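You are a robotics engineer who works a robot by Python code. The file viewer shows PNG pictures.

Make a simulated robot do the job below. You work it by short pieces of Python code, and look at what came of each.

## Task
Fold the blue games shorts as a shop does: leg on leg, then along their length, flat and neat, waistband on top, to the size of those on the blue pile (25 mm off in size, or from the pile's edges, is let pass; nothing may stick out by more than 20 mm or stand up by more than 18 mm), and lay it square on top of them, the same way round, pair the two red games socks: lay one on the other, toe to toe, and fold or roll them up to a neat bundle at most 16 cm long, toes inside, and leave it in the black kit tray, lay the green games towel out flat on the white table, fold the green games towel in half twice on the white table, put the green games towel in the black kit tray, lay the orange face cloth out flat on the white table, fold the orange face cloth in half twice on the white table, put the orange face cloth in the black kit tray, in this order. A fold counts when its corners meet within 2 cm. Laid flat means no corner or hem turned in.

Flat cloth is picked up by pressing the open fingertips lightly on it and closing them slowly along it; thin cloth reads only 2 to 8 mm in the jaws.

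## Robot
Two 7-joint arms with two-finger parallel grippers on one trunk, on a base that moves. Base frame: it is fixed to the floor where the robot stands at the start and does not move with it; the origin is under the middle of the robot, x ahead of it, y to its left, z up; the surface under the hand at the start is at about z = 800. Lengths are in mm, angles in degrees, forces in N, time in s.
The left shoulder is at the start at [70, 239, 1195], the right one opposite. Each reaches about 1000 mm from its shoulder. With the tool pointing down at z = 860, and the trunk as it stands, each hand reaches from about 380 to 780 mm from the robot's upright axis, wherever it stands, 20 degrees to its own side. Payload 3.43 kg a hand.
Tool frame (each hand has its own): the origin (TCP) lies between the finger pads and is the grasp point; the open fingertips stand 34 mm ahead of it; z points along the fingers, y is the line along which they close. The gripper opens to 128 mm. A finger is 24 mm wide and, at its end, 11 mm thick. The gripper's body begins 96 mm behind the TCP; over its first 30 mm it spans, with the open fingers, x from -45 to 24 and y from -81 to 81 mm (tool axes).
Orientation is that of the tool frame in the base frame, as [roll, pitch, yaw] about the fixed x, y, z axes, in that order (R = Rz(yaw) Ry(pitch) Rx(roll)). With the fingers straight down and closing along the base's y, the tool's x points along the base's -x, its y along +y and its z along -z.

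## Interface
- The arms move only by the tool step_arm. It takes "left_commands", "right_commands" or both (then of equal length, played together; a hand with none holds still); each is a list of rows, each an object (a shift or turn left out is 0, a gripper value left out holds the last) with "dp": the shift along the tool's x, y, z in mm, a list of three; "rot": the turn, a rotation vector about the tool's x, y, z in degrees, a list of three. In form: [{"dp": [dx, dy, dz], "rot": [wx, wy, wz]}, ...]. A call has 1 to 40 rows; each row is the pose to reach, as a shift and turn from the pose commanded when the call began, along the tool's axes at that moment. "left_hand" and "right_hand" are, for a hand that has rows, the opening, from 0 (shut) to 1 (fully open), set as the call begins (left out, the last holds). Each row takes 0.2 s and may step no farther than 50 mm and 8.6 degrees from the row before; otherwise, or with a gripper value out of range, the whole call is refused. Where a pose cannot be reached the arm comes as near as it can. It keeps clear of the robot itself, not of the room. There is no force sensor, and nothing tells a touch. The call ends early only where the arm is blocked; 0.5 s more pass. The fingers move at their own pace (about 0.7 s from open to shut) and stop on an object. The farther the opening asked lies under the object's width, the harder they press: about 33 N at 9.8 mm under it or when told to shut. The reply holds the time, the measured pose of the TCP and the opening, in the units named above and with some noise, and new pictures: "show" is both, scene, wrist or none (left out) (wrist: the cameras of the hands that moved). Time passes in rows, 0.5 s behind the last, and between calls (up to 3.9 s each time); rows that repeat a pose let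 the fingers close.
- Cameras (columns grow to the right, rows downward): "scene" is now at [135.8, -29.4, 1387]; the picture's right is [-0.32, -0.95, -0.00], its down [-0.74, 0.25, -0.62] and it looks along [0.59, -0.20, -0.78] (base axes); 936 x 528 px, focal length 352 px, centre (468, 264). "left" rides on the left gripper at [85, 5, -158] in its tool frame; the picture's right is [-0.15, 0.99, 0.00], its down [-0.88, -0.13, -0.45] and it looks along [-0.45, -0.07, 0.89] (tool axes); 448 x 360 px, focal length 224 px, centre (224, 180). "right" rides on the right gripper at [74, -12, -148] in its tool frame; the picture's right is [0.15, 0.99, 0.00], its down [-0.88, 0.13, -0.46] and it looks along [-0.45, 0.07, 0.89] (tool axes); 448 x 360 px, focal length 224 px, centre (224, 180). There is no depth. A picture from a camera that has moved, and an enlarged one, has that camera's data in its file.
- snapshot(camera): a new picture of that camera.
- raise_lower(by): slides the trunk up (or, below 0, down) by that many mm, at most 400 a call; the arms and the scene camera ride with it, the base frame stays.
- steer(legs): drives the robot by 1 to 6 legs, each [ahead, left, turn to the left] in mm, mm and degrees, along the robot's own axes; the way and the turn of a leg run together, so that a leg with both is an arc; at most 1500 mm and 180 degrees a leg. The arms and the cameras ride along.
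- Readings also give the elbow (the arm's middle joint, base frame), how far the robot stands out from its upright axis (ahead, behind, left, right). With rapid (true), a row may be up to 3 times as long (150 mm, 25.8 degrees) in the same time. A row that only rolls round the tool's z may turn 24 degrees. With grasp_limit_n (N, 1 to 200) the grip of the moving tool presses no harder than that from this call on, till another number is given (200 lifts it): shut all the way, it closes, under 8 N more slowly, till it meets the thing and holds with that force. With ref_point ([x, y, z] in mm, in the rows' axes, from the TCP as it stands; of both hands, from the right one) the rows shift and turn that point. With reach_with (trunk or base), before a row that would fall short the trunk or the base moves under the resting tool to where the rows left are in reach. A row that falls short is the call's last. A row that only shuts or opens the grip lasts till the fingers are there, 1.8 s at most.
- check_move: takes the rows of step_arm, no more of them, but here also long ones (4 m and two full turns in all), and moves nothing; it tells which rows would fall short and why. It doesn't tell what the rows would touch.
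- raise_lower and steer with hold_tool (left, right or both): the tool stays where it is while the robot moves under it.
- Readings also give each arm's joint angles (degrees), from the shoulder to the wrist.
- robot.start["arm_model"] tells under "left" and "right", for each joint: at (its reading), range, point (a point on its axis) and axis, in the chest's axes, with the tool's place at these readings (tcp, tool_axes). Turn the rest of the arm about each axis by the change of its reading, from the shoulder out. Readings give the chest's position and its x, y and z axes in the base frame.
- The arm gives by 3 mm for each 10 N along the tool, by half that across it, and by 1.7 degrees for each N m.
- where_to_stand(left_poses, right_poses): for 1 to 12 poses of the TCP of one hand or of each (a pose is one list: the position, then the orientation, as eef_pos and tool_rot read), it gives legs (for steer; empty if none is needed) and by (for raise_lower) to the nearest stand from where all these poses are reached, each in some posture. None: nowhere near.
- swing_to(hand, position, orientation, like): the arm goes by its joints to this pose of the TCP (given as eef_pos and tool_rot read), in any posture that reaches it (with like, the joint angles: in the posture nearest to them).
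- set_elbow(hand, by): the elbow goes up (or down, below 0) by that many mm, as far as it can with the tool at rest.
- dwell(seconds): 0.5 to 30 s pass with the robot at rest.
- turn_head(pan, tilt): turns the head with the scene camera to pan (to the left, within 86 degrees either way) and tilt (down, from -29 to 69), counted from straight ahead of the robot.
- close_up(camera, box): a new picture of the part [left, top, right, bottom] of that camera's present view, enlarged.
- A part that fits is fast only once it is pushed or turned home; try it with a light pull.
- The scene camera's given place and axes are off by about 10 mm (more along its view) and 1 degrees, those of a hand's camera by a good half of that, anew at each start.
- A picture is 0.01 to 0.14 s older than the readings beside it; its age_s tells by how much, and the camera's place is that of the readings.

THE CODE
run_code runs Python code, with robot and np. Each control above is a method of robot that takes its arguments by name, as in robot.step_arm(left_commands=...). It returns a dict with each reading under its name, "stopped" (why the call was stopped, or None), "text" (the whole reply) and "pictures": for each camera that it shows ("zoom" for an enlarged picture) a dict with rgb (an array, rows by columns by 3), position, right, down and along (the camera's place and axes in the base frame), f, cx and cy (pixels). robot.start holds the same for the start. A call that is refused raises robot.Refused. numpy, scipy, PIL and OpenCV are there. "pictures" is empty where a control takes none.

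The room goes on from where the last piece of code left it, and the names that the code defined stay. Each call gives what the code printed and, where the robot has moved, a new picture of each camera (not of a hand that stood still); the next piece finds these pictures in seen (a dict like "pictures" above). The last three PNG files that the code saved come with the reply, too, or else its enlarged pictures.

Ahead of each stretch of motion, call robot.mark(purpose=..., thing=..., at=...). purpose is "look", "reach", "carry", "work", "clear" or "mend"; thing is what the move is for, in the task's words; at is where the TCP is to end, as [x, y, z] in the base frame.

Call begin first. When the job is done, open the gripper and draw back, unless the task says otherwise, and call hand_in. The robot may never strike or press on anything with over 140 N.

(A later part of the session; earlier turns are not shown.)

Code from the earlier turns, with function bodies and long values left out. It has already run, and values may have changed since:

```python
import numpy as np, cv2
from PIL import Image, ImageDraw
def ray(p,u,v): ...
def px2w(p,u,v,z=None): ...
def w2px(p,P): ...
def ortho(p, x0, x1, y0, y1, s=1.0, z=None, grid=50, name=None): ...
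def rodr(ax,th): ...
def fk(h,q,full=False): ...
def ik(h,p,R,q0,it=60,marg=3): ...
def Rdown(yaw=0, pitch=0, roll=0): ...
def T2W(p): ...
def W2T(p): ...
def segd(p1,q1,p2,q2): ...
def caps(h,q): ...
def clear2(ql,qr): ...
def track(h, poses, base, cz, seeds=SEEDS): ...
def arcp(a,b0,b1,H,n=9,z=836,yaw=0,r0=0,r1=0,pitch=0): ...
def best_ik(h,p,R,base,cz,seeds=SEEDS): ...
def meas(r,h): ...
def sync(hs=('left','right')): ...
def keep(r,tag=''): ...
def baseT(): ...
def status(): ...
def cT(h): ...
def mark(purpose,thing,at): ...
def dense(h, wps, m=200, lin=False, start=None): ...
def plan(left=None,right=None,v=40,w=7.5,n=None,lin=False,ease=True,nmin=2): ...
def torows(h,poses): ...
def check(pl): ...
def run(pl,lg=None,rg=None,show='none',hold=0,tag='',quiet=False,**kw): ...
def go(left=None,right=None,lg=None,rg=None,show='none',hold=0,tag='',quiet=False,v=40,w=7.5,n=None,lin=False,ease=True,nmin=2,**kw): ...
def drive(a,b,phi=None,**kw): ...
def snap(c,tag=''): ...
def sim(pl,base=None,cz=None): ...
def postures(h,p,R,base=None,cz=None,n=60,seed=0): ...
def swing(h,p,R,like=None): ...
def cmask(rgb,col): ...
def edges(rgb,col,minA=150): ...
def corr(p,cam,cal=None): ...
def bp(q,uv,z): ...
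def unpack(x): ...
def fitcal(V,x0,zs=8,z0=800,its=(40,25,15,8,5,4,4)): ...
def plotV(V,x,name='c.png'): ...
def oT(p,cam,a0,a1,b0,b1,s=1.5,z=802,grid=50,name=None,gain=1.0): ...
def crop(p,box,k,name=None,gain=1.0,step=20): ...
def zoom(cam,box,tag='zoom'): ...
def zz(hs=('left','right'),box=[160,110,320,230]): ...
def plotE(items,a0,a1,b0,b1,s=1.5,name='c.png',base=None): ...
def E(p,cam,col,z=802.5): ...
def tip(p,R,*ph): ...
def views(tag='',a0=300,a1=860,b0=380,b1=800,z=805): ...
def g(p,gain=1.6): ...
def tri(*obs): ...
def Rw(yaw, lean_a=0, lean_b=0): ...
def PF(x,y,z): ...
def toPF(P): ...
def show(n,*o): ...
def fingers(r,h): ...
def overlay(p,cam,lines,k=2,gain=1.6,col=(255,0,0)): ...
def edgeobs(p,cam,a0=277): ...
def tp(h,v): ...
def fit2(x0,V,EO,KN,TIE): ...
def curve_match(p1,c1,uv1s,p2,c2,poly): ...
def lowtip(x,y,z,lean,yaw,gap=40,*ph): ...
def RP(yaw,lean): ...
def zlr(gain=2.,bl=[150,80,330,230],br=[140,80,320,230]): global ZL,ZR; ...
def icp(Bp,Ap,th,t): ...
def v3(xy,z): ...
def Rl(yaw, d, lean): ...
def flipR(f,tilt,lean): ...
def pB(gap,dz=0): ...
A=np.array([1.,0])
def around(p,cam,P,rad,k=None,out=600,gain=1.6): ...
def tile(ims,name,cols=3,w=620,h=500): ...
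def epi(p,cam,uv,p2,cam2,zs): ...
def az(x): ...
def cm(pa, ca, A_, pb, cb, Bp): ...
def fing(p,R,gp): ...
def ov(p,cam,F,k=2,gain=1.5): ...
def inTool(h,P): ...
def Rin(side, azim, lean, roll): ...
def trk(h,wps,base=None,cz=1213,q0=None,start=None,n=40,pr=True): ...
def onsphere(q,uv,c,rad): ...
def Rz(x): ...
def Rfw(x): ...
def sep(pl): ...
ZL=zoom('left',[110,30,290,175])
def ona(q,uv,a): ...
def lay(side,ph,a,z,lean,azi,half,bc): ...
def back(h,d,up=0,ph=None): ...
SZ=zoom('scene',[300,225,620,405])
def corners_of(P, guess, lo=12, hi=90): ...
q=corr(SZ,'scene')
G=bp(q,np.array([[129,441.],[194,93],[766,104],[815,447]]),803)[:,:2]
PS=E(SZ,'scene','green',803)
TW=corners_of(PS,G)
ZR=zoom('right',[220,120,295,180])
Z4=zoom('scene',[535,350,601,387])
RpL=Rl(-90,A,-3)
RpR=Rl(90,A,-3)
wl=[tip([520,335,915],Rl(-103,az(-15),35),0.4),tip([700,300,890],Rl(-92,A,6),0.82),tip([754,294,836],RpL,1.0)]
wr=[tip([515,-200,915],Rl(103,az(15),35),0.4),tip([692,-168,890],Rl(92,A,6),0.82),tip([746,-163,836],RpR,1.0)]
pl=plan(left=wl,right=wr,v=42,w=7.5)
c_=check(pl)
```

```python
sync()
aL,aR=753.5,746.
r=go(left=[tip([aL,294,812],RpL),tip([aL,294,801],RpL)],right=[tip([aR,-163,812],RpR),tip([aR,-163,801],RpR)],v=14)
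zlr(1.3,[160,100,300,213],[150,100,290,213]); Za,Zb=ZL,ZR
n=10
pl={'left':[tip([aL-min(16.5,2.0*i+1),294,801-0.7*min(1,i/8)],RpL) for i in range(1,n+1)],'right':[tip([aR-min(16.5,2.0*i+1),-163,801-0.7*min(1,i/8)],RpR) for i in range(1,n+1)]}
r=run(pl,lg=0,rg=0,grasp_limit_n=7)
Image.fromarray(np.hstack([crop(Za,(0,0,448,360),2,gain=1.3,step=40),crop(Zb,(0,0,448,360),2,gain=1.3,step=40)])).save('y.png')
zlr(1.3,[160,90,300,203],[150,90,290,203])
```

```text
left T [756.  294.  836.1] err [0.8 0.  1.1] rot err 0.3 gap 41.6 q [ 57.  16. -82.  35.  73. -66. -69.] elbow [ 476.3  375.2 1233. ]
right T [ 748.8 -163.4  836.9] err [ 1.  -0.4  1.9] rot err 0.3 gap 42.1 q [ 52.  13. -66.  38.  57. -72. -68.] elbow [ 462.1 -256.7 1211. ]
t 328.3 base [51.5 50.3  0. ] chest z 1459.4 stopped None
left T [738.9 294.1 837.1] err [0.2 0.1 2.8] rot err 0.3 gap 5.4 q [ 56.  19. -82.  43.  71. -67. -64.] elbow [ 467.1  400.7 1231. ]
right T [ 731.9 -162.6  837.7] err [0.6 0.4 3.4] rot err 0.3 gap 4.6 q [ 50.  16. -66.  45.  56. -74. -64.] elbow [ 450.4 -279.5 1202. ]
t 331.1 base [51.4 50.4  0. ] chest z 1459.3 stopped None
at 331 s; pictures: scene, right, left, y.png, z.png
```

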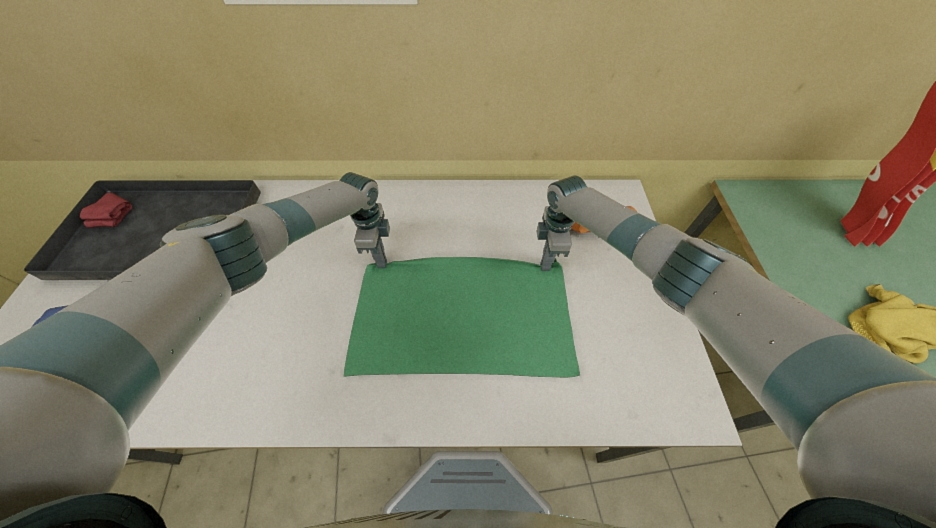

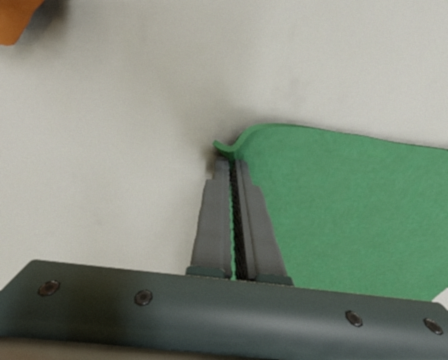

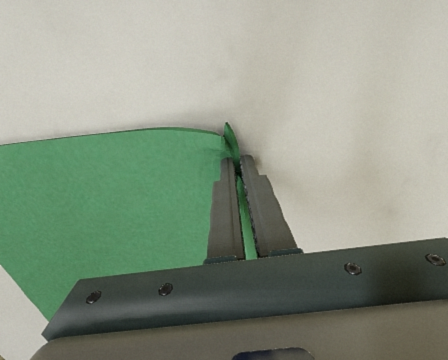

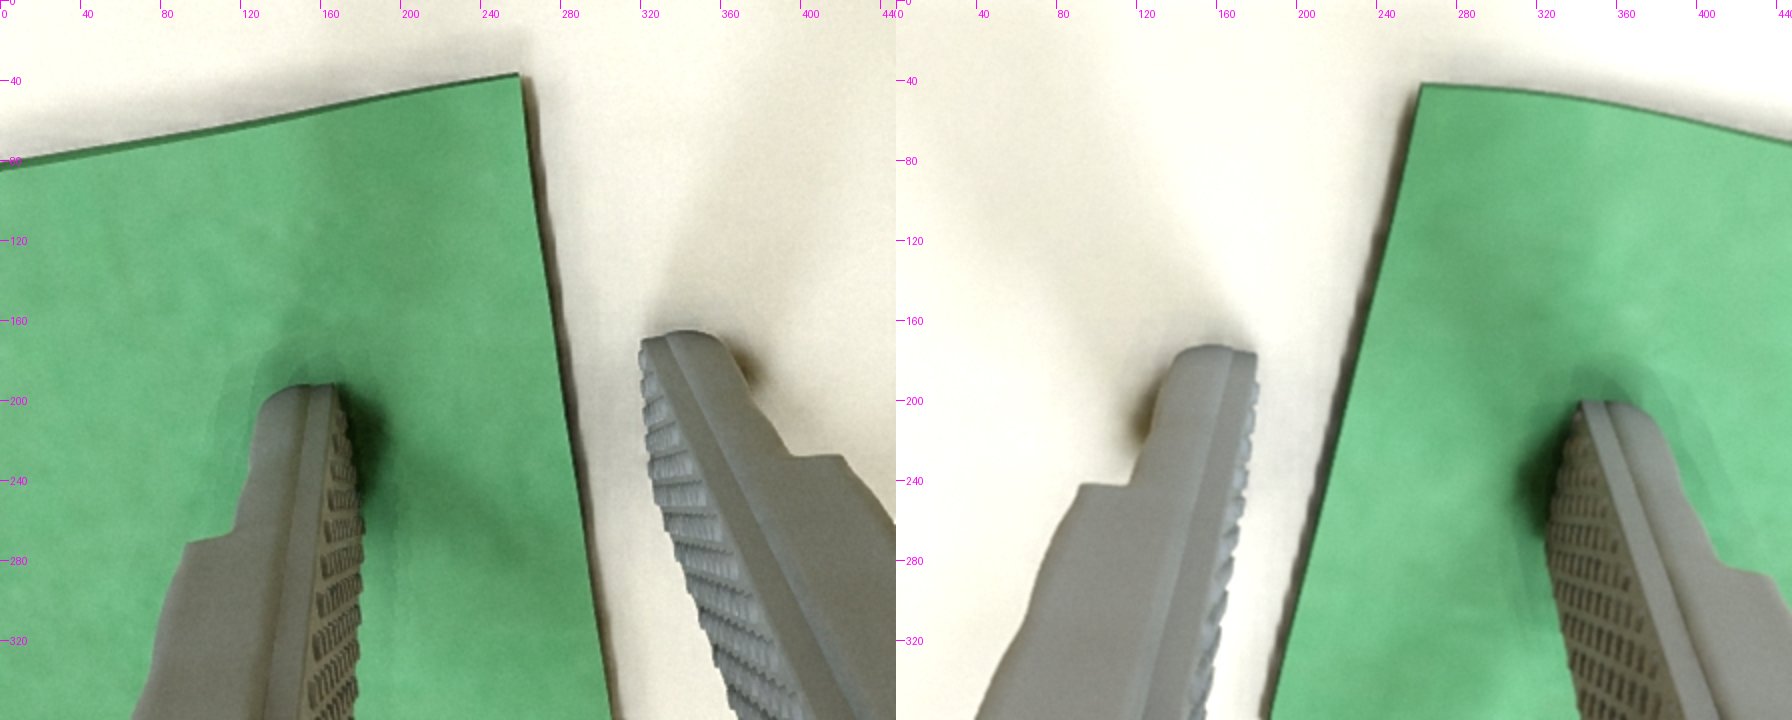

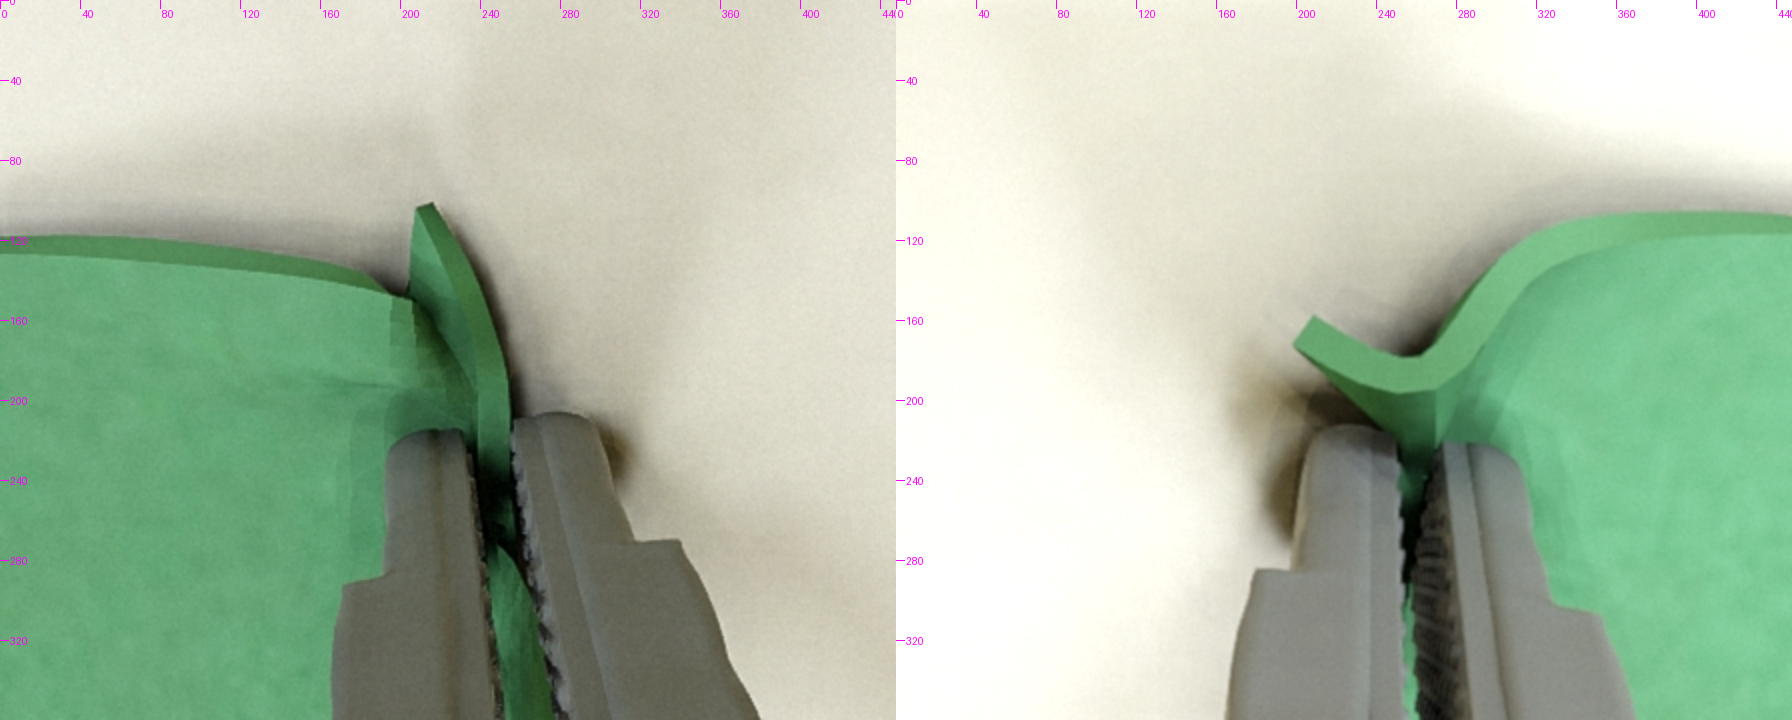

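```python
def foldpath(x0,x1,z1,lean0,lean1,slack=10):
    # jaw goes from x0 to x1; half = flap length
    L=abs(x0-x1)/2; s=np.sign(x1-x0); xm=(x0+x1)/2; top=804+L+8
    return [(x0+s*0.07*L,804+0.27*L,0.05),(x0+s*0.42*L,804+0.74*L,0.22),(xm,top,0.45),(xm+s*0.42*L,804+0.74*L+slack*0.3,0.68),(xm+s*0.78*L,804+0.36*L+slack*0.3,0.88),(x1,z1,1.0)]
def mk(x0,x1,b0_,b1_,yaw,lean1=47,z1=823):
    return [tip([x,b0_+(b1_-b0_)*min(1,f*1.5),z],Rl(yaw,A,-3+(lean1+3)*f)) for x,z,f in foldpath(x0,x1,z1,-3,lean1)]
pl=plan(left=mk(737,454,294,297.5,-90),right=mk(730,447,-163,-159.5,90),v=28,w=6); print(len(pl['left'])); sim(pl); c_=check(pl)
if 'every row' in c_['text']:
    mark('work','green games towel (first fold)',pl['left'][-1][0])
    r=run(pl)
    SZ=zoom('scene',[300,250,620,430]); _=crop(SZ,(0,0,936,528),1,'s.png',gain=1.4,step=50)
    zlr(1.3,[150,50,350,211],[100,50,300,211])
```

```text
19
left ik err 0.2 q end [ 20.  49. -94. 115. -32. -71.  15.]
right ik err 0.3 q end [  7.  44. -78. 115. -33. -69.   3.]
clear [338.9  97.1]
every row is in reach
left T [429.  298.5 846.4] err [-0.1  1.   0.2] rot err 0.3 gap 4.6 q [ 20.  49. -95. 115. -32. -71.  15.] elbow [ 225.2  593.7 1172. ]
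right T [ 422.2 -159.9  845.5] err [ 0.1 -0.4 -0.7] rot err 0.2 gap 4.6 q [  8.  44. -79. 115. -34. -69.   4.] elbow [ 167.6 -462.9 1134. ]
t 335.5 base [51.5 50.3  0. ] chest z 1459.0 stopped None
at 336 s; pictures: scene, right, left, s.png, z.png
```

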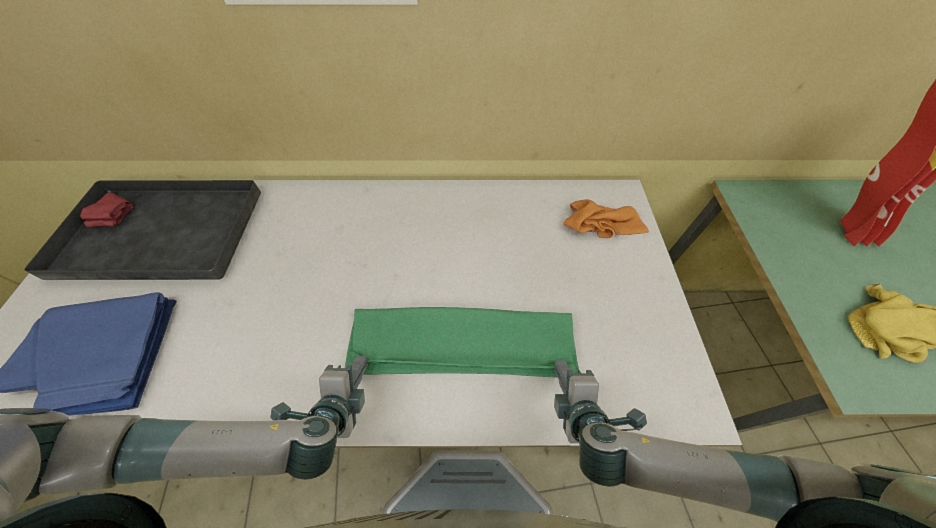

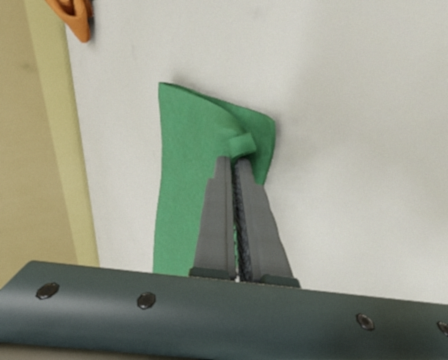

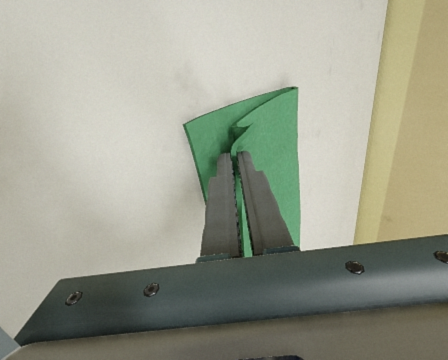

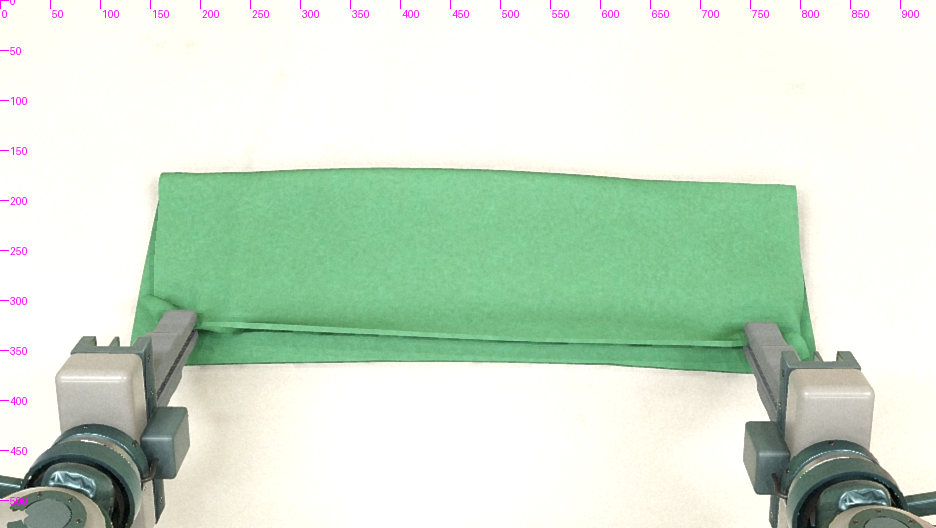

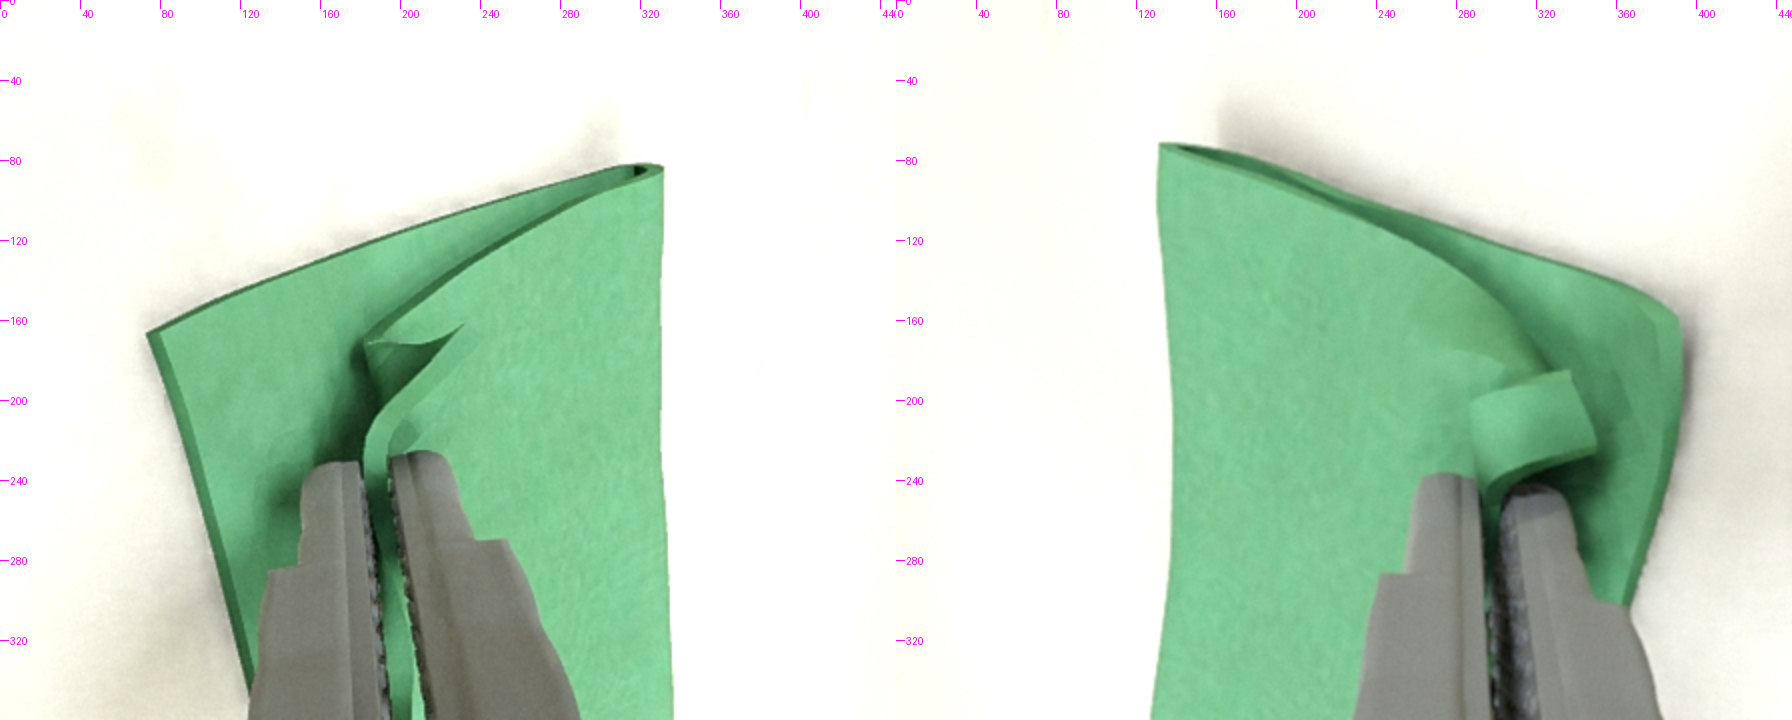

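```python
PS0=PS; PS=E(SZ,'scene','green',803); PSf=E(SZ,'scene','green',810)
print('fold left',tri((SZ,'scene',(161,174)),(ZL,'left',(331,84))),'fold right',tri((SZ,'scene',(796,187)),(ZR,'right',(132,73))))
print('near left',bp(corr(ZL,'left'),np.array([74,166.]),802),'near right',bp(corr(ZR,'right'),np.array([391,159.]),811))
for b_ in (330,290,200,70,-60,-160,-195):
    m=(abs(PSf[:,1]-b_)<5)&(PSf[:,0]>550); m2=(abs(PS[:,1]-b_)<5)&(PS[:,0]<440); m3=(abs(PS0[:,1]-b_)<5)
    print(b_,'fold',PSf[m,0].mean().round(1),'near',PS[m2,0].mean().round(1) if m2.any() else None,'before: near,far,mid',PS0[m3,0].min().round(1),PS0[m3,0].max().round(1),((PS0[m3,0].min()+PS0[m3,0].max())/2).round(1))
```

```text
fold left (array([592.5, 342.4, 812.9]), np.float64(0.6556424081365143)) fold right (array([ 578.4, -209. ,  821.1]), np.float64(0.7428076274932871))
near left [423.2 342.9 802. ] near right [ 422.1 -206.8  811. ]
330 fold 596.1 near None before: near,far,mid 425.4 765.4 595.4
290 fold 596.3 near 428.9 before: near,far,mid 428.5 766.9 597.7
200 fold 600.1 near 431.2 before: near,far,mid 431.1 769.2 600.1
70 fold 600.4 near 432.6 before: near,far,mid 432.3 769.2 600.8
-60 fold 592.5 near 429.1 before: near,far,mid 428.9 764.9 596.9
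-160 fold 587.8 near None before: near,far,mid 420.0 759.3 589.6
-195 fold 586.8 near None before: near,far,mid 420.3 756.3 588.3
at 336 s; pictures: none, as the robot has not moved
```

```python
def sh(h,d,ph=None):
    p,R=cT(h); w=(p+np.array(d,float),R); return w if ph is None else w+(ph,)
r=go(left=[sh('left',[-5,0,-1])],right=[sh('right',[-1,0,-1])],n=1,quiet=True)
mark('clear','green games towel',back('left',60,10)[0])
r=go(left=[back('left',0,0,0.28),back('left',30,-8,0.65),back('left',60,0,1.0)],right=[back('right',0,0,0.28),back('right',30,-8,0.65),back('right',60,0,1.0)],n=7,lg=24,rg=24)
SZ=zoom('scene',[300,250,620,430]); _=crop(SZ,(0,0,936,528),1,'s.png',gain=1.4,step=50)
zlr(1.3,[170,50,340,187],[120,50,290,187])
```

```text
left T [379.9 299.2 885.8] err [-0.3  1.7 -0.3] rot err 0.4 gap 23.8 q [ 17.  52. -97. 125. -36. -78.  14.] elbow [ 203.5  610.3 1183. ]
right T [ 377.8 -161.   885.4] err [ 0.5 -1.5 -0.7] rot err 0.1 gap 23.8 q [  4.  47. -81. 124. -37. -76.   3.] elbow [ 147.7 -479.5 1146. ]
t 338.4 base [51.5 50.3  0. ] chest z 1459.3 stopped None
at 338 s; pictures: scene, right, left, s.png, z.png
```

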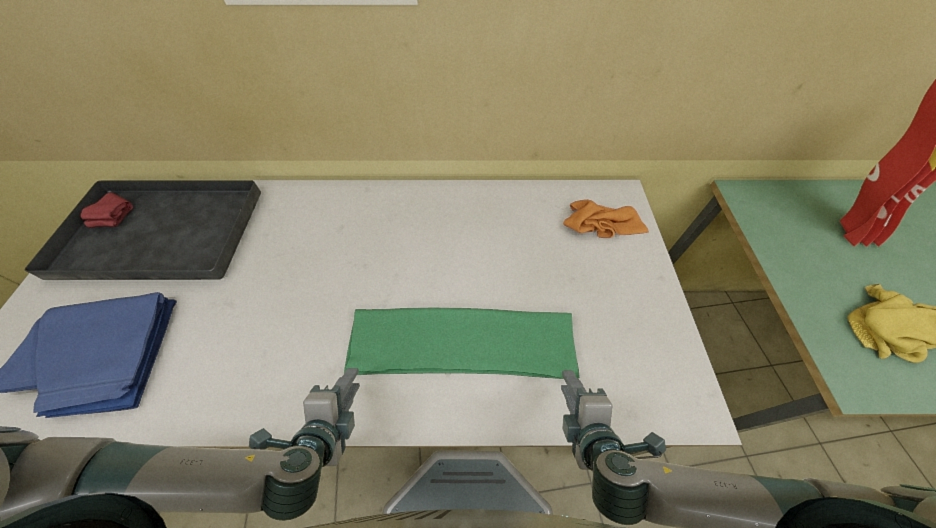

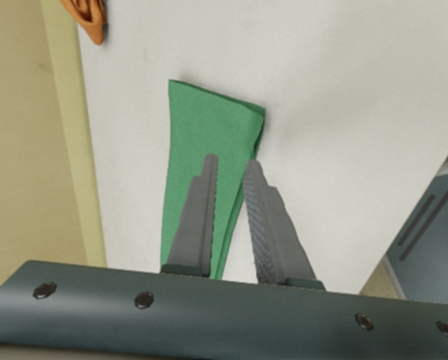

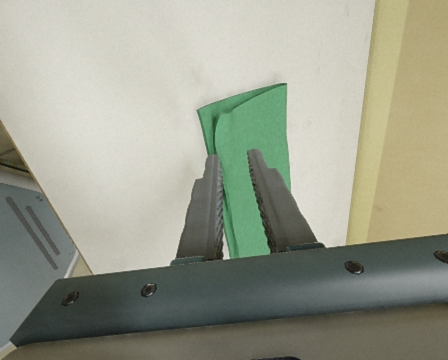

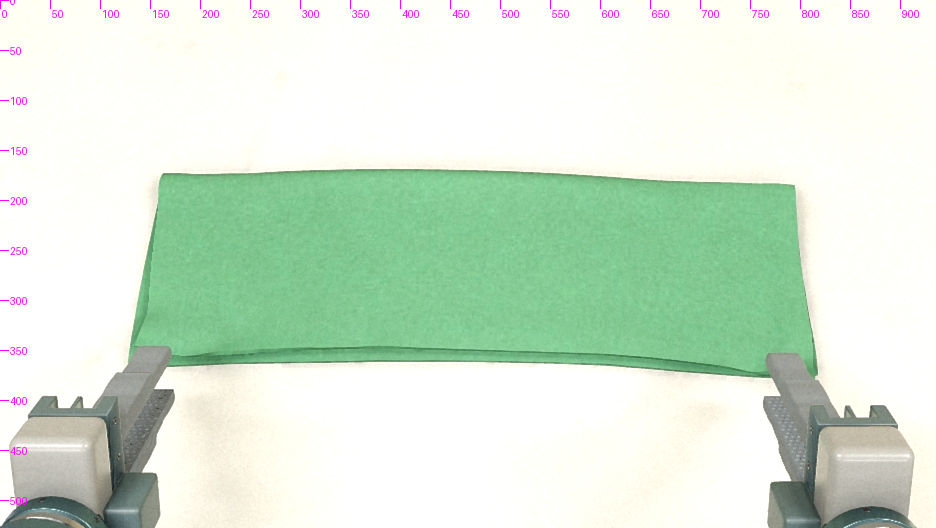

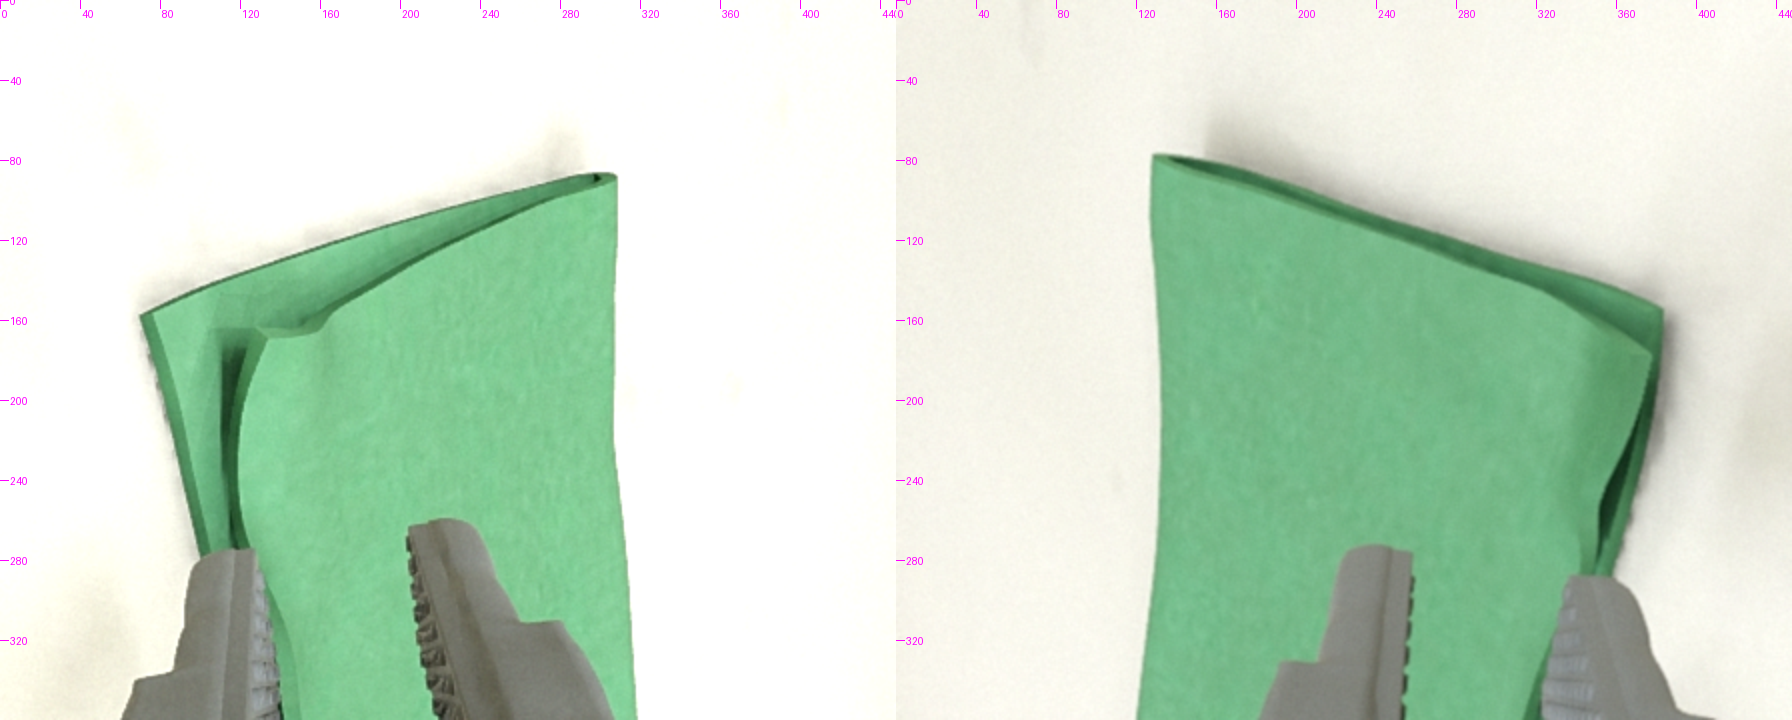

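```python
Z4=zoom('scene',[330,345,396,382]); Z5=zoom('scene',[540,350,606,387]); ZL=zoom('left',[185,85,260,145]); ZR=zoom('right',[220,85,295,145])
Image.fromarray(np.hstack([crop(ZL,(0,0,448,360),2,gain=1.3,step=40),crop(ZR,(0,0,448,360),2,gain=1.3,step=40)])).save('z.png')
Image.fromarray(np.hstack([crop(Z4,(0,0,936,528),1,gain=1.4,step=50),crop(Z5,(0,0,936,528),1,gain=1.4,step=50)])).save('s.png')
```

```text
at 338 s; pictures: z.png, s.png
```

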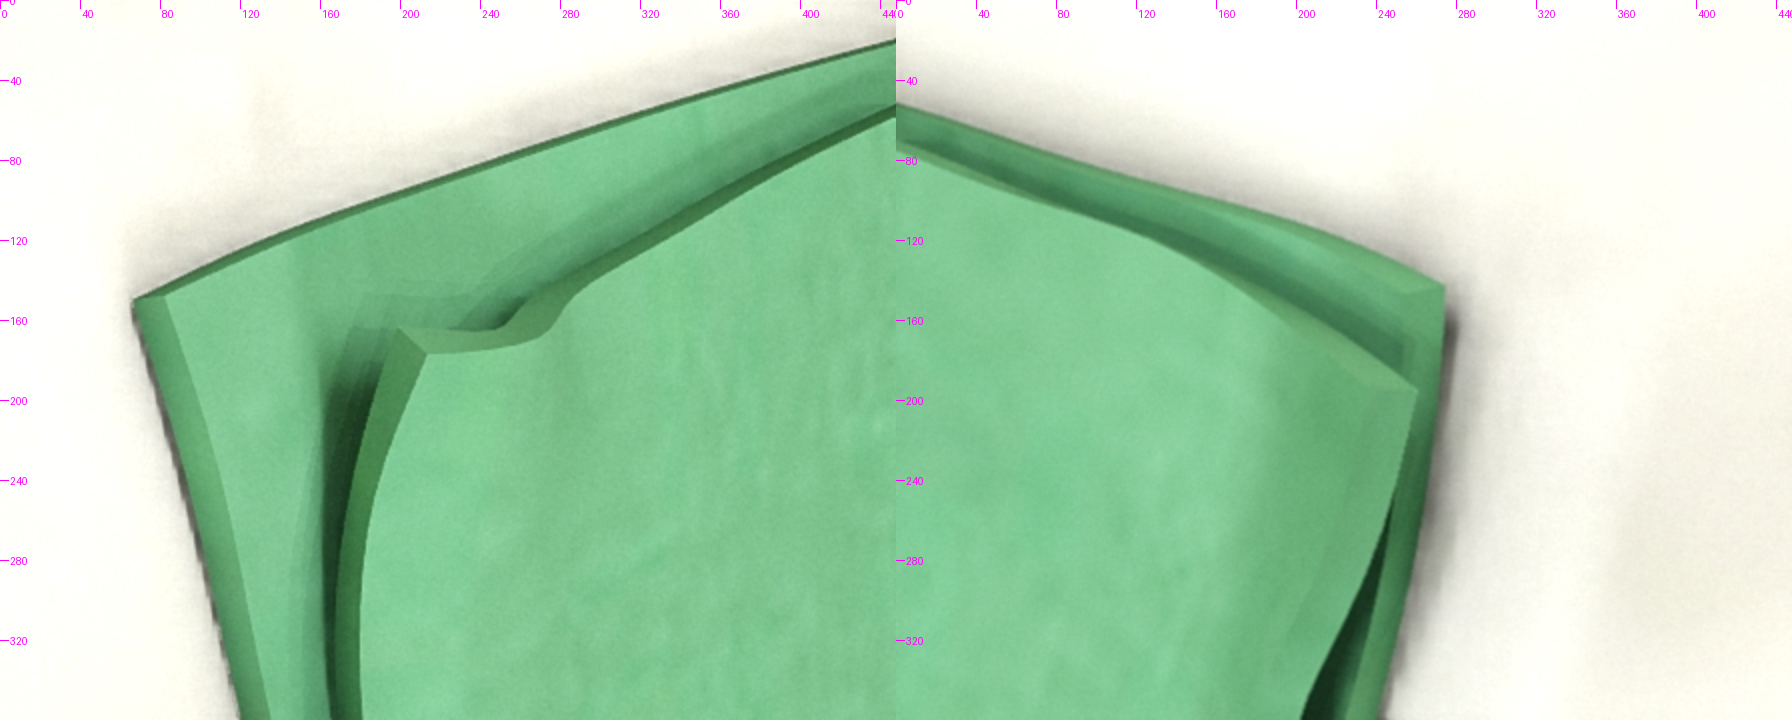

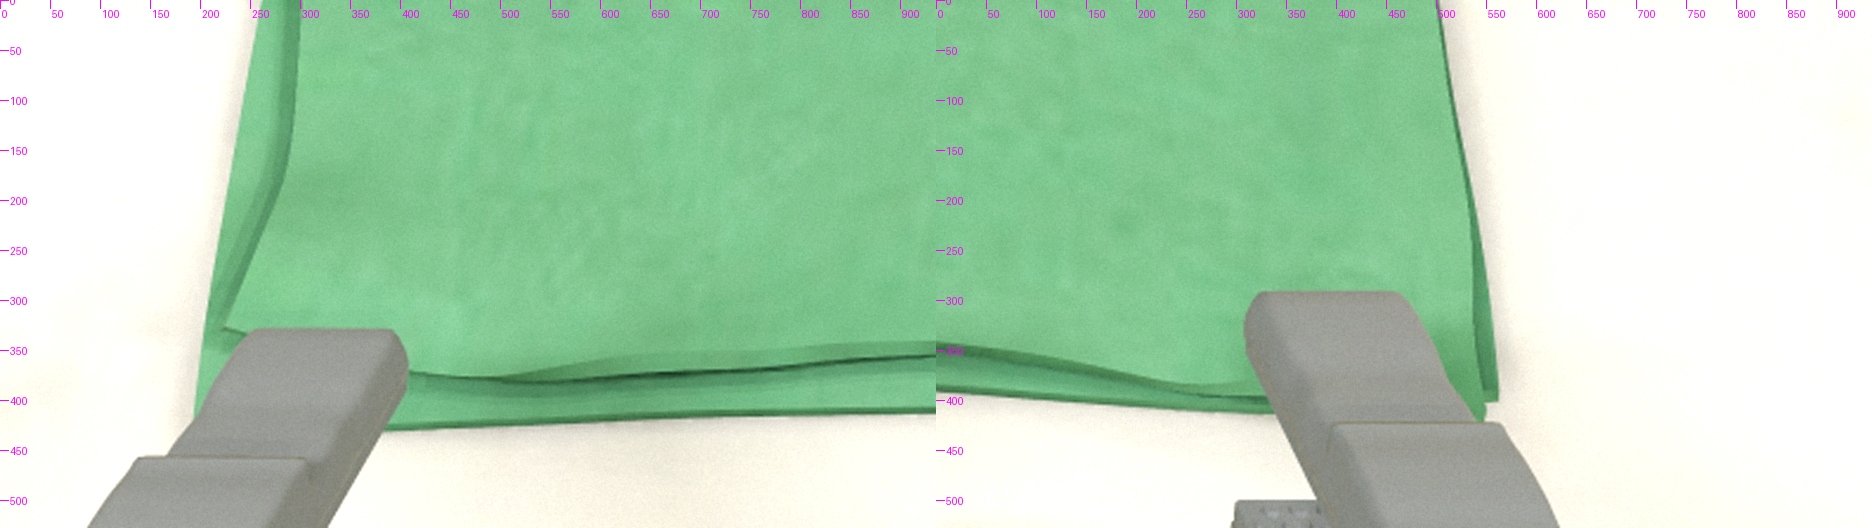

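```python
ul,e1=tri((Z4,'scene',(224,328)),(ZL,'left',(206,170))); ll=bp(corr(ZL,'left'),np.array([75,149.]),802.3)
ur,e2=tri((Z5,'scene',(549,418)),(ZR,'right',(252,194))); lr,e3=tri((Z5,'scene',(556,401)),(ZR,'right',(265,144)))
print('upper left',ul,e1,'lower left',ll,'d',ul-ll,np.linalg.norm(ul-ll)); print('upper right',ur,e2,'lower right',lr,e3,'d',ur-lr)
print('left side hem'); cm(ZL,'left',[(255,165),(285,141),(330,116),(400,80)],Z4,'scene',[(224,328),(250,265),(275,200),(290,150),(295,80),(296,0)])
PS=E(SZ,'scene','green',803)
plotE([(PS,(0,150,0)),([ul,ur],(255,0,0))],380,650,-260,400,2)
```

```text
upper left [439.8 335.7 817.4] 0.22231738459362102 lower left [424.  342.6 802.3] d [15.8 -6.9 15.1] 22.93757091966095
upper right [ 415.9 -199.9  815.3] 0.9443742976367439 lower right [ 422.3 -205.4  804.9] 0.024207323805983654 d [-6.4  5.6 10.4]
left side hem
(255, 165) [([452.0, 333.0, 817.0], 0.0)]
(285, 141) [([470.0, 334.0, 809.0], 0.0)]
(330, 116) [([485.0, 335.0, 808.0], 0.0)]
(400, 80) [([498.0, 337.0, 815.0], 2.2)]
at 338 s; pictures: c.png
```

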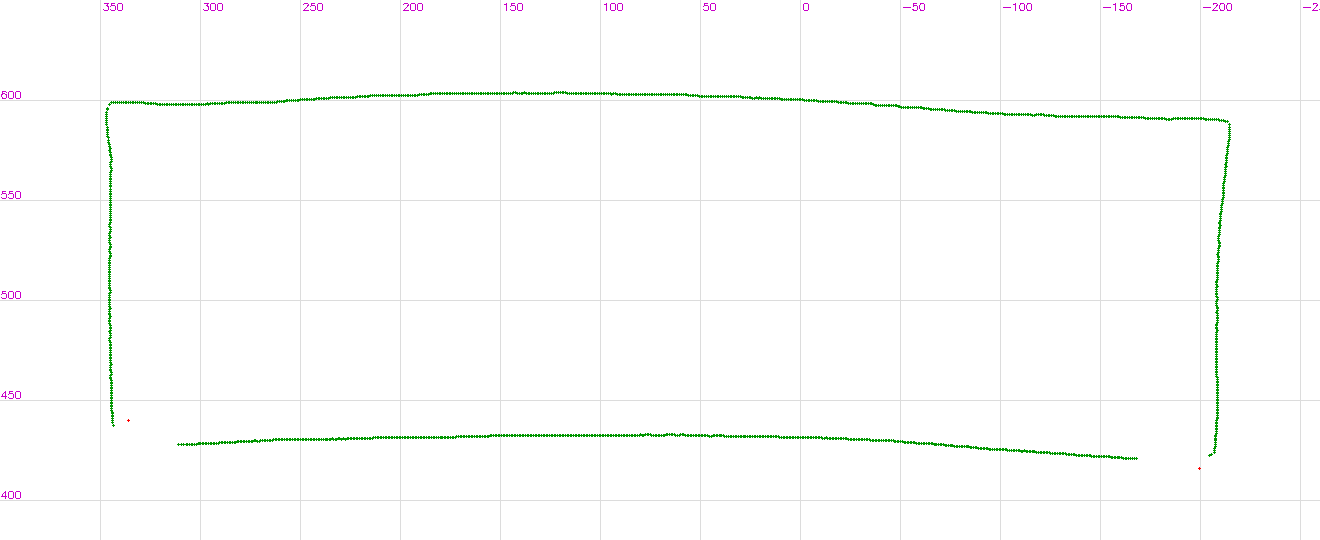

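```python
RS=Rl(-90,A,8)
wl=[tip([440,315,852],Rl(-90,A,25),0.4),tip([461,321,826],RS,0.68),tip([458,323,818],RS,0.8),tip([447,329,810.5],RS,1.0)]
wr=[tip([430,-260,915],Rl(70,A,35),0.45),tip([500,-430,960],Rl(30,A,20),1.0)]
pl=plan(left=wl,right=wr,n=14); sim(pl); c_=check(pl)
if 'every row' in c_['text']:
    mark('work','green games towel (smooth the corner onto its mate)',pl['left'][-1][0])
    r=run(pl,lg=0,rg=38,grasp_limit_n=20)
    Z4=zoom('scene',[330,345,396,382]); ZL=zoom('left',[180,100,300,196])
    Image.fromarray(np.hstack([crop(ZL,(0,0,448,360),2,gain=1.3,step=40),np.vstack([crop(Z4,(0,0,936,528),1,gain=1.4,step=50),np.zeros((192,936,3),np.uint8)])])).save('z.png')
```

```text
left ik err 0.3 q end [ 41.  52. -95. 113.  33. -64. -13.]
right ik err 0.4 q end [ 21.  81. -58. 119.  45. -50.  22.]
clear [338.9  68.3]
every row is in reach
left T [442.3 329.6 844.2] err [-0.   0.6  0. ] rot err 0.4 gap 0.0 q [ 40.  52. -94. 114.  32. -64. -12.] elbow [ 305.6  609.9 1238. ]
right T [ 489.2 -431.1  991. ] err [ 0.8 -1.1 -0.9] rot err 0.4 gap 37.8 q [ 19.  81. -56. 120.  44. -49.  22.] elbow [ 165.9 -606.1 1378. ]
t 342.6 base [51.5 50.3  0. ] chest z 1459.4 stopped None
at 343 s; pictures: scene, right, left, z.png
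```

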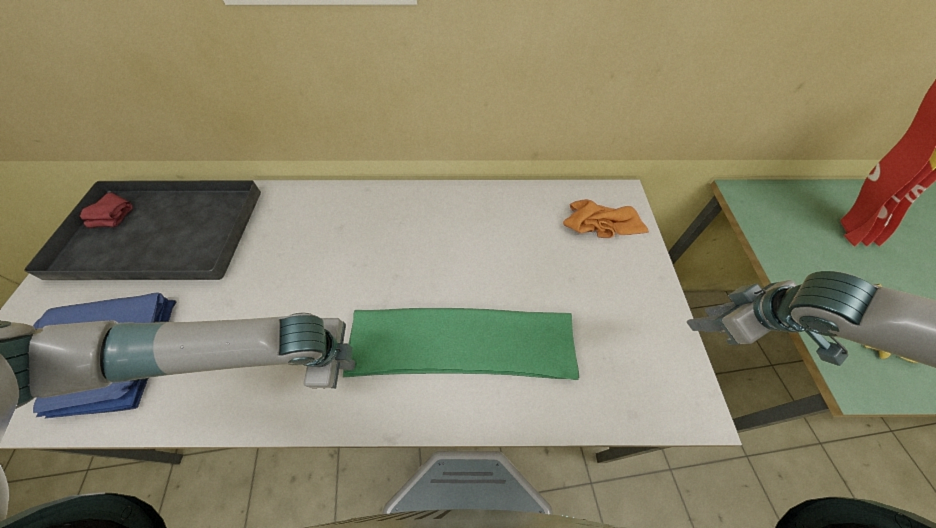

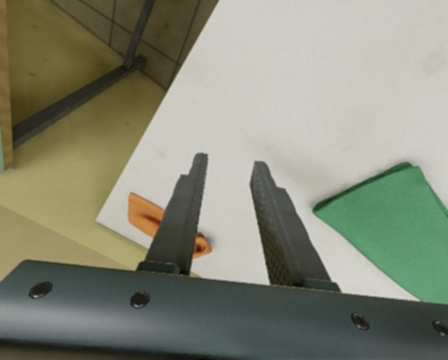

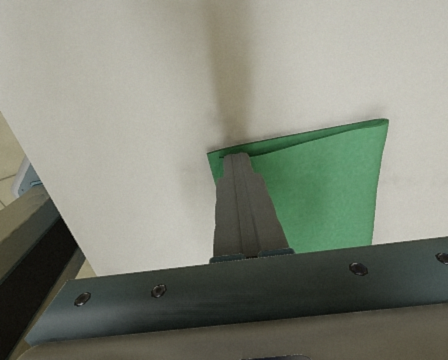

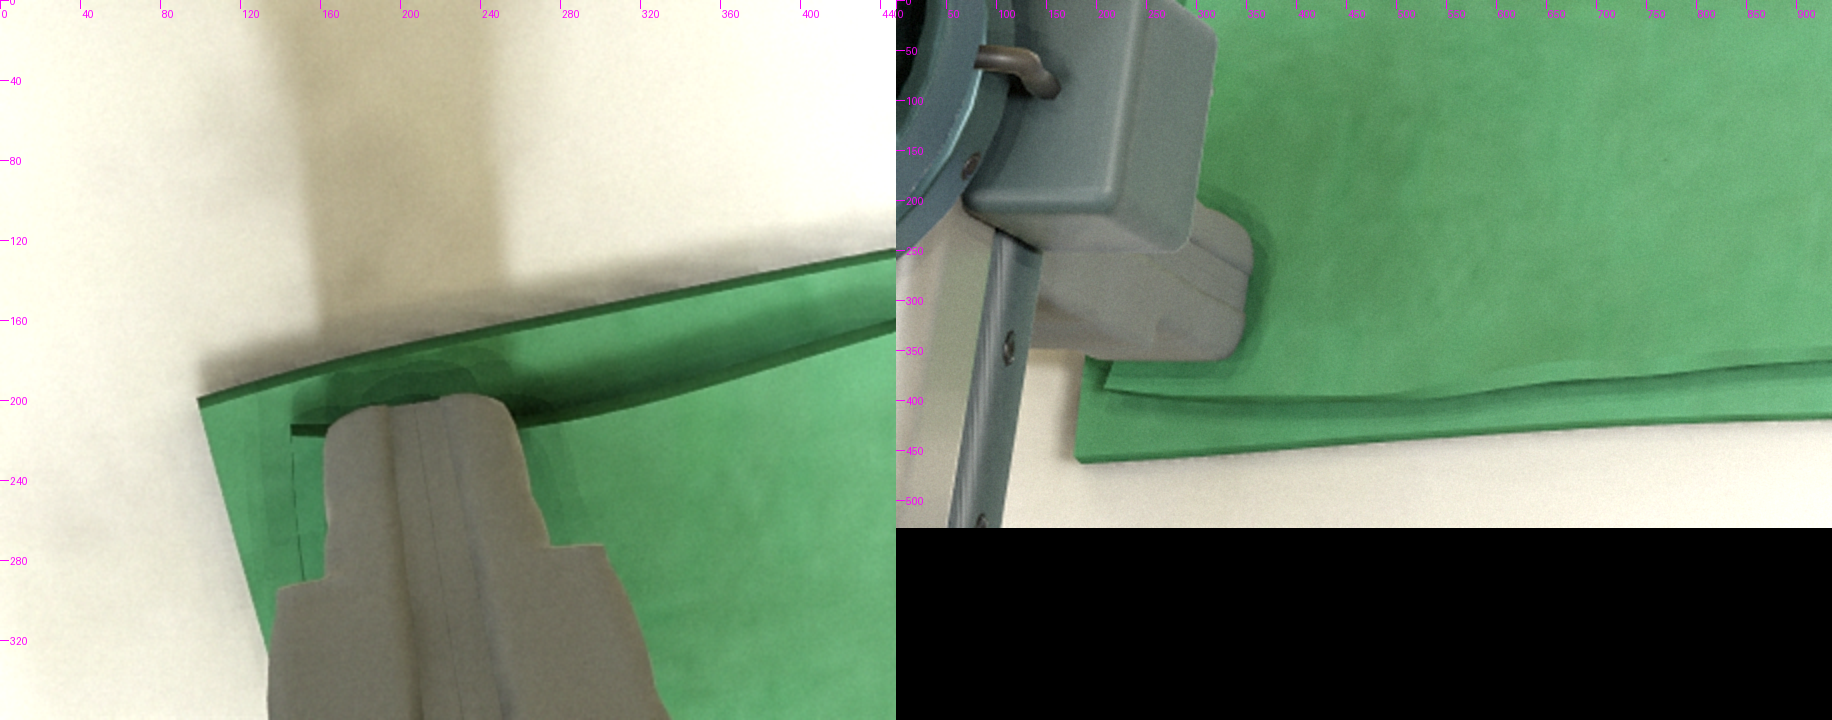

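```python
ul,e1=tri((Z4,'scene',(208,388)),(ZL,'left',(146,215))); ll,e2=tri((Z4,'scene',(181,459)),(ZL,'left',(99,201)))
print('upper left',ul,e1,'lower left',ll,e2,'d',ul-ll,np.linalg.norm(ul-ll))
```

```text
upper left [432.9 340.  806.3] 1.28868470680601 lower left [422.7 343.9 801.5] 1.3206827721663144 d [10.2 -3.9  4.8] 11.96145751886658
at 343 s; pictures: none, as the robot has not moved
```

```python
r=go(left=[tip([440,331.5,810.3],RS,0.4),tip([440,331.5,806],RS,0.7),tip([440,331.5,806],RS,1.0)],n=6,ease=False,lin=True,quiet=True)
r=go(left=[tip([440,331.5,826],RS,0.5),tip([446,318,862],Rl(-82,A,7),1.0)],n=4)
Z4=zoom('scene',[330,345,396,382]); ZL=zoom('left',[160,50,280,146])
Image.fromarray(np.hstack([crop(ZL,(0,0,448,360),2,gain=1.3,step=40),np.vstack([crop(Z4,(0,0,936,528),1,gain=1.4,step=50),np.zeros((192,936,3),np.uint8)])])).save('z.png')
SZ=zoom('scene',[300,250,620,430]); _=crop(SZ,(0,0,936,528),1,'s.png',gain=1.4,step=50)
```

```text
left T [442.1 318.9 895.9] err [0.3 0.9 0.2] rot err 0.4 gap 0.0 q [ 42.  54. -91. 121.  36. -72.  -5.] elbow [ 307.7  617.5 1251. ]
right T [ 489.4 -431.1  990.9] err [ 1.  -1.1 -1. ] rot err 0.4 gap 37.8 q [ 19.  81. -56. 120.  44. -49.  22.] elbow [ 165.9 -606.1 1377. ]
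t 345.3 base [51.5 50.3  0. ] chest z 1459.4 stopped None
at 345 s; pictures: scene, left, z.png, s.png
```

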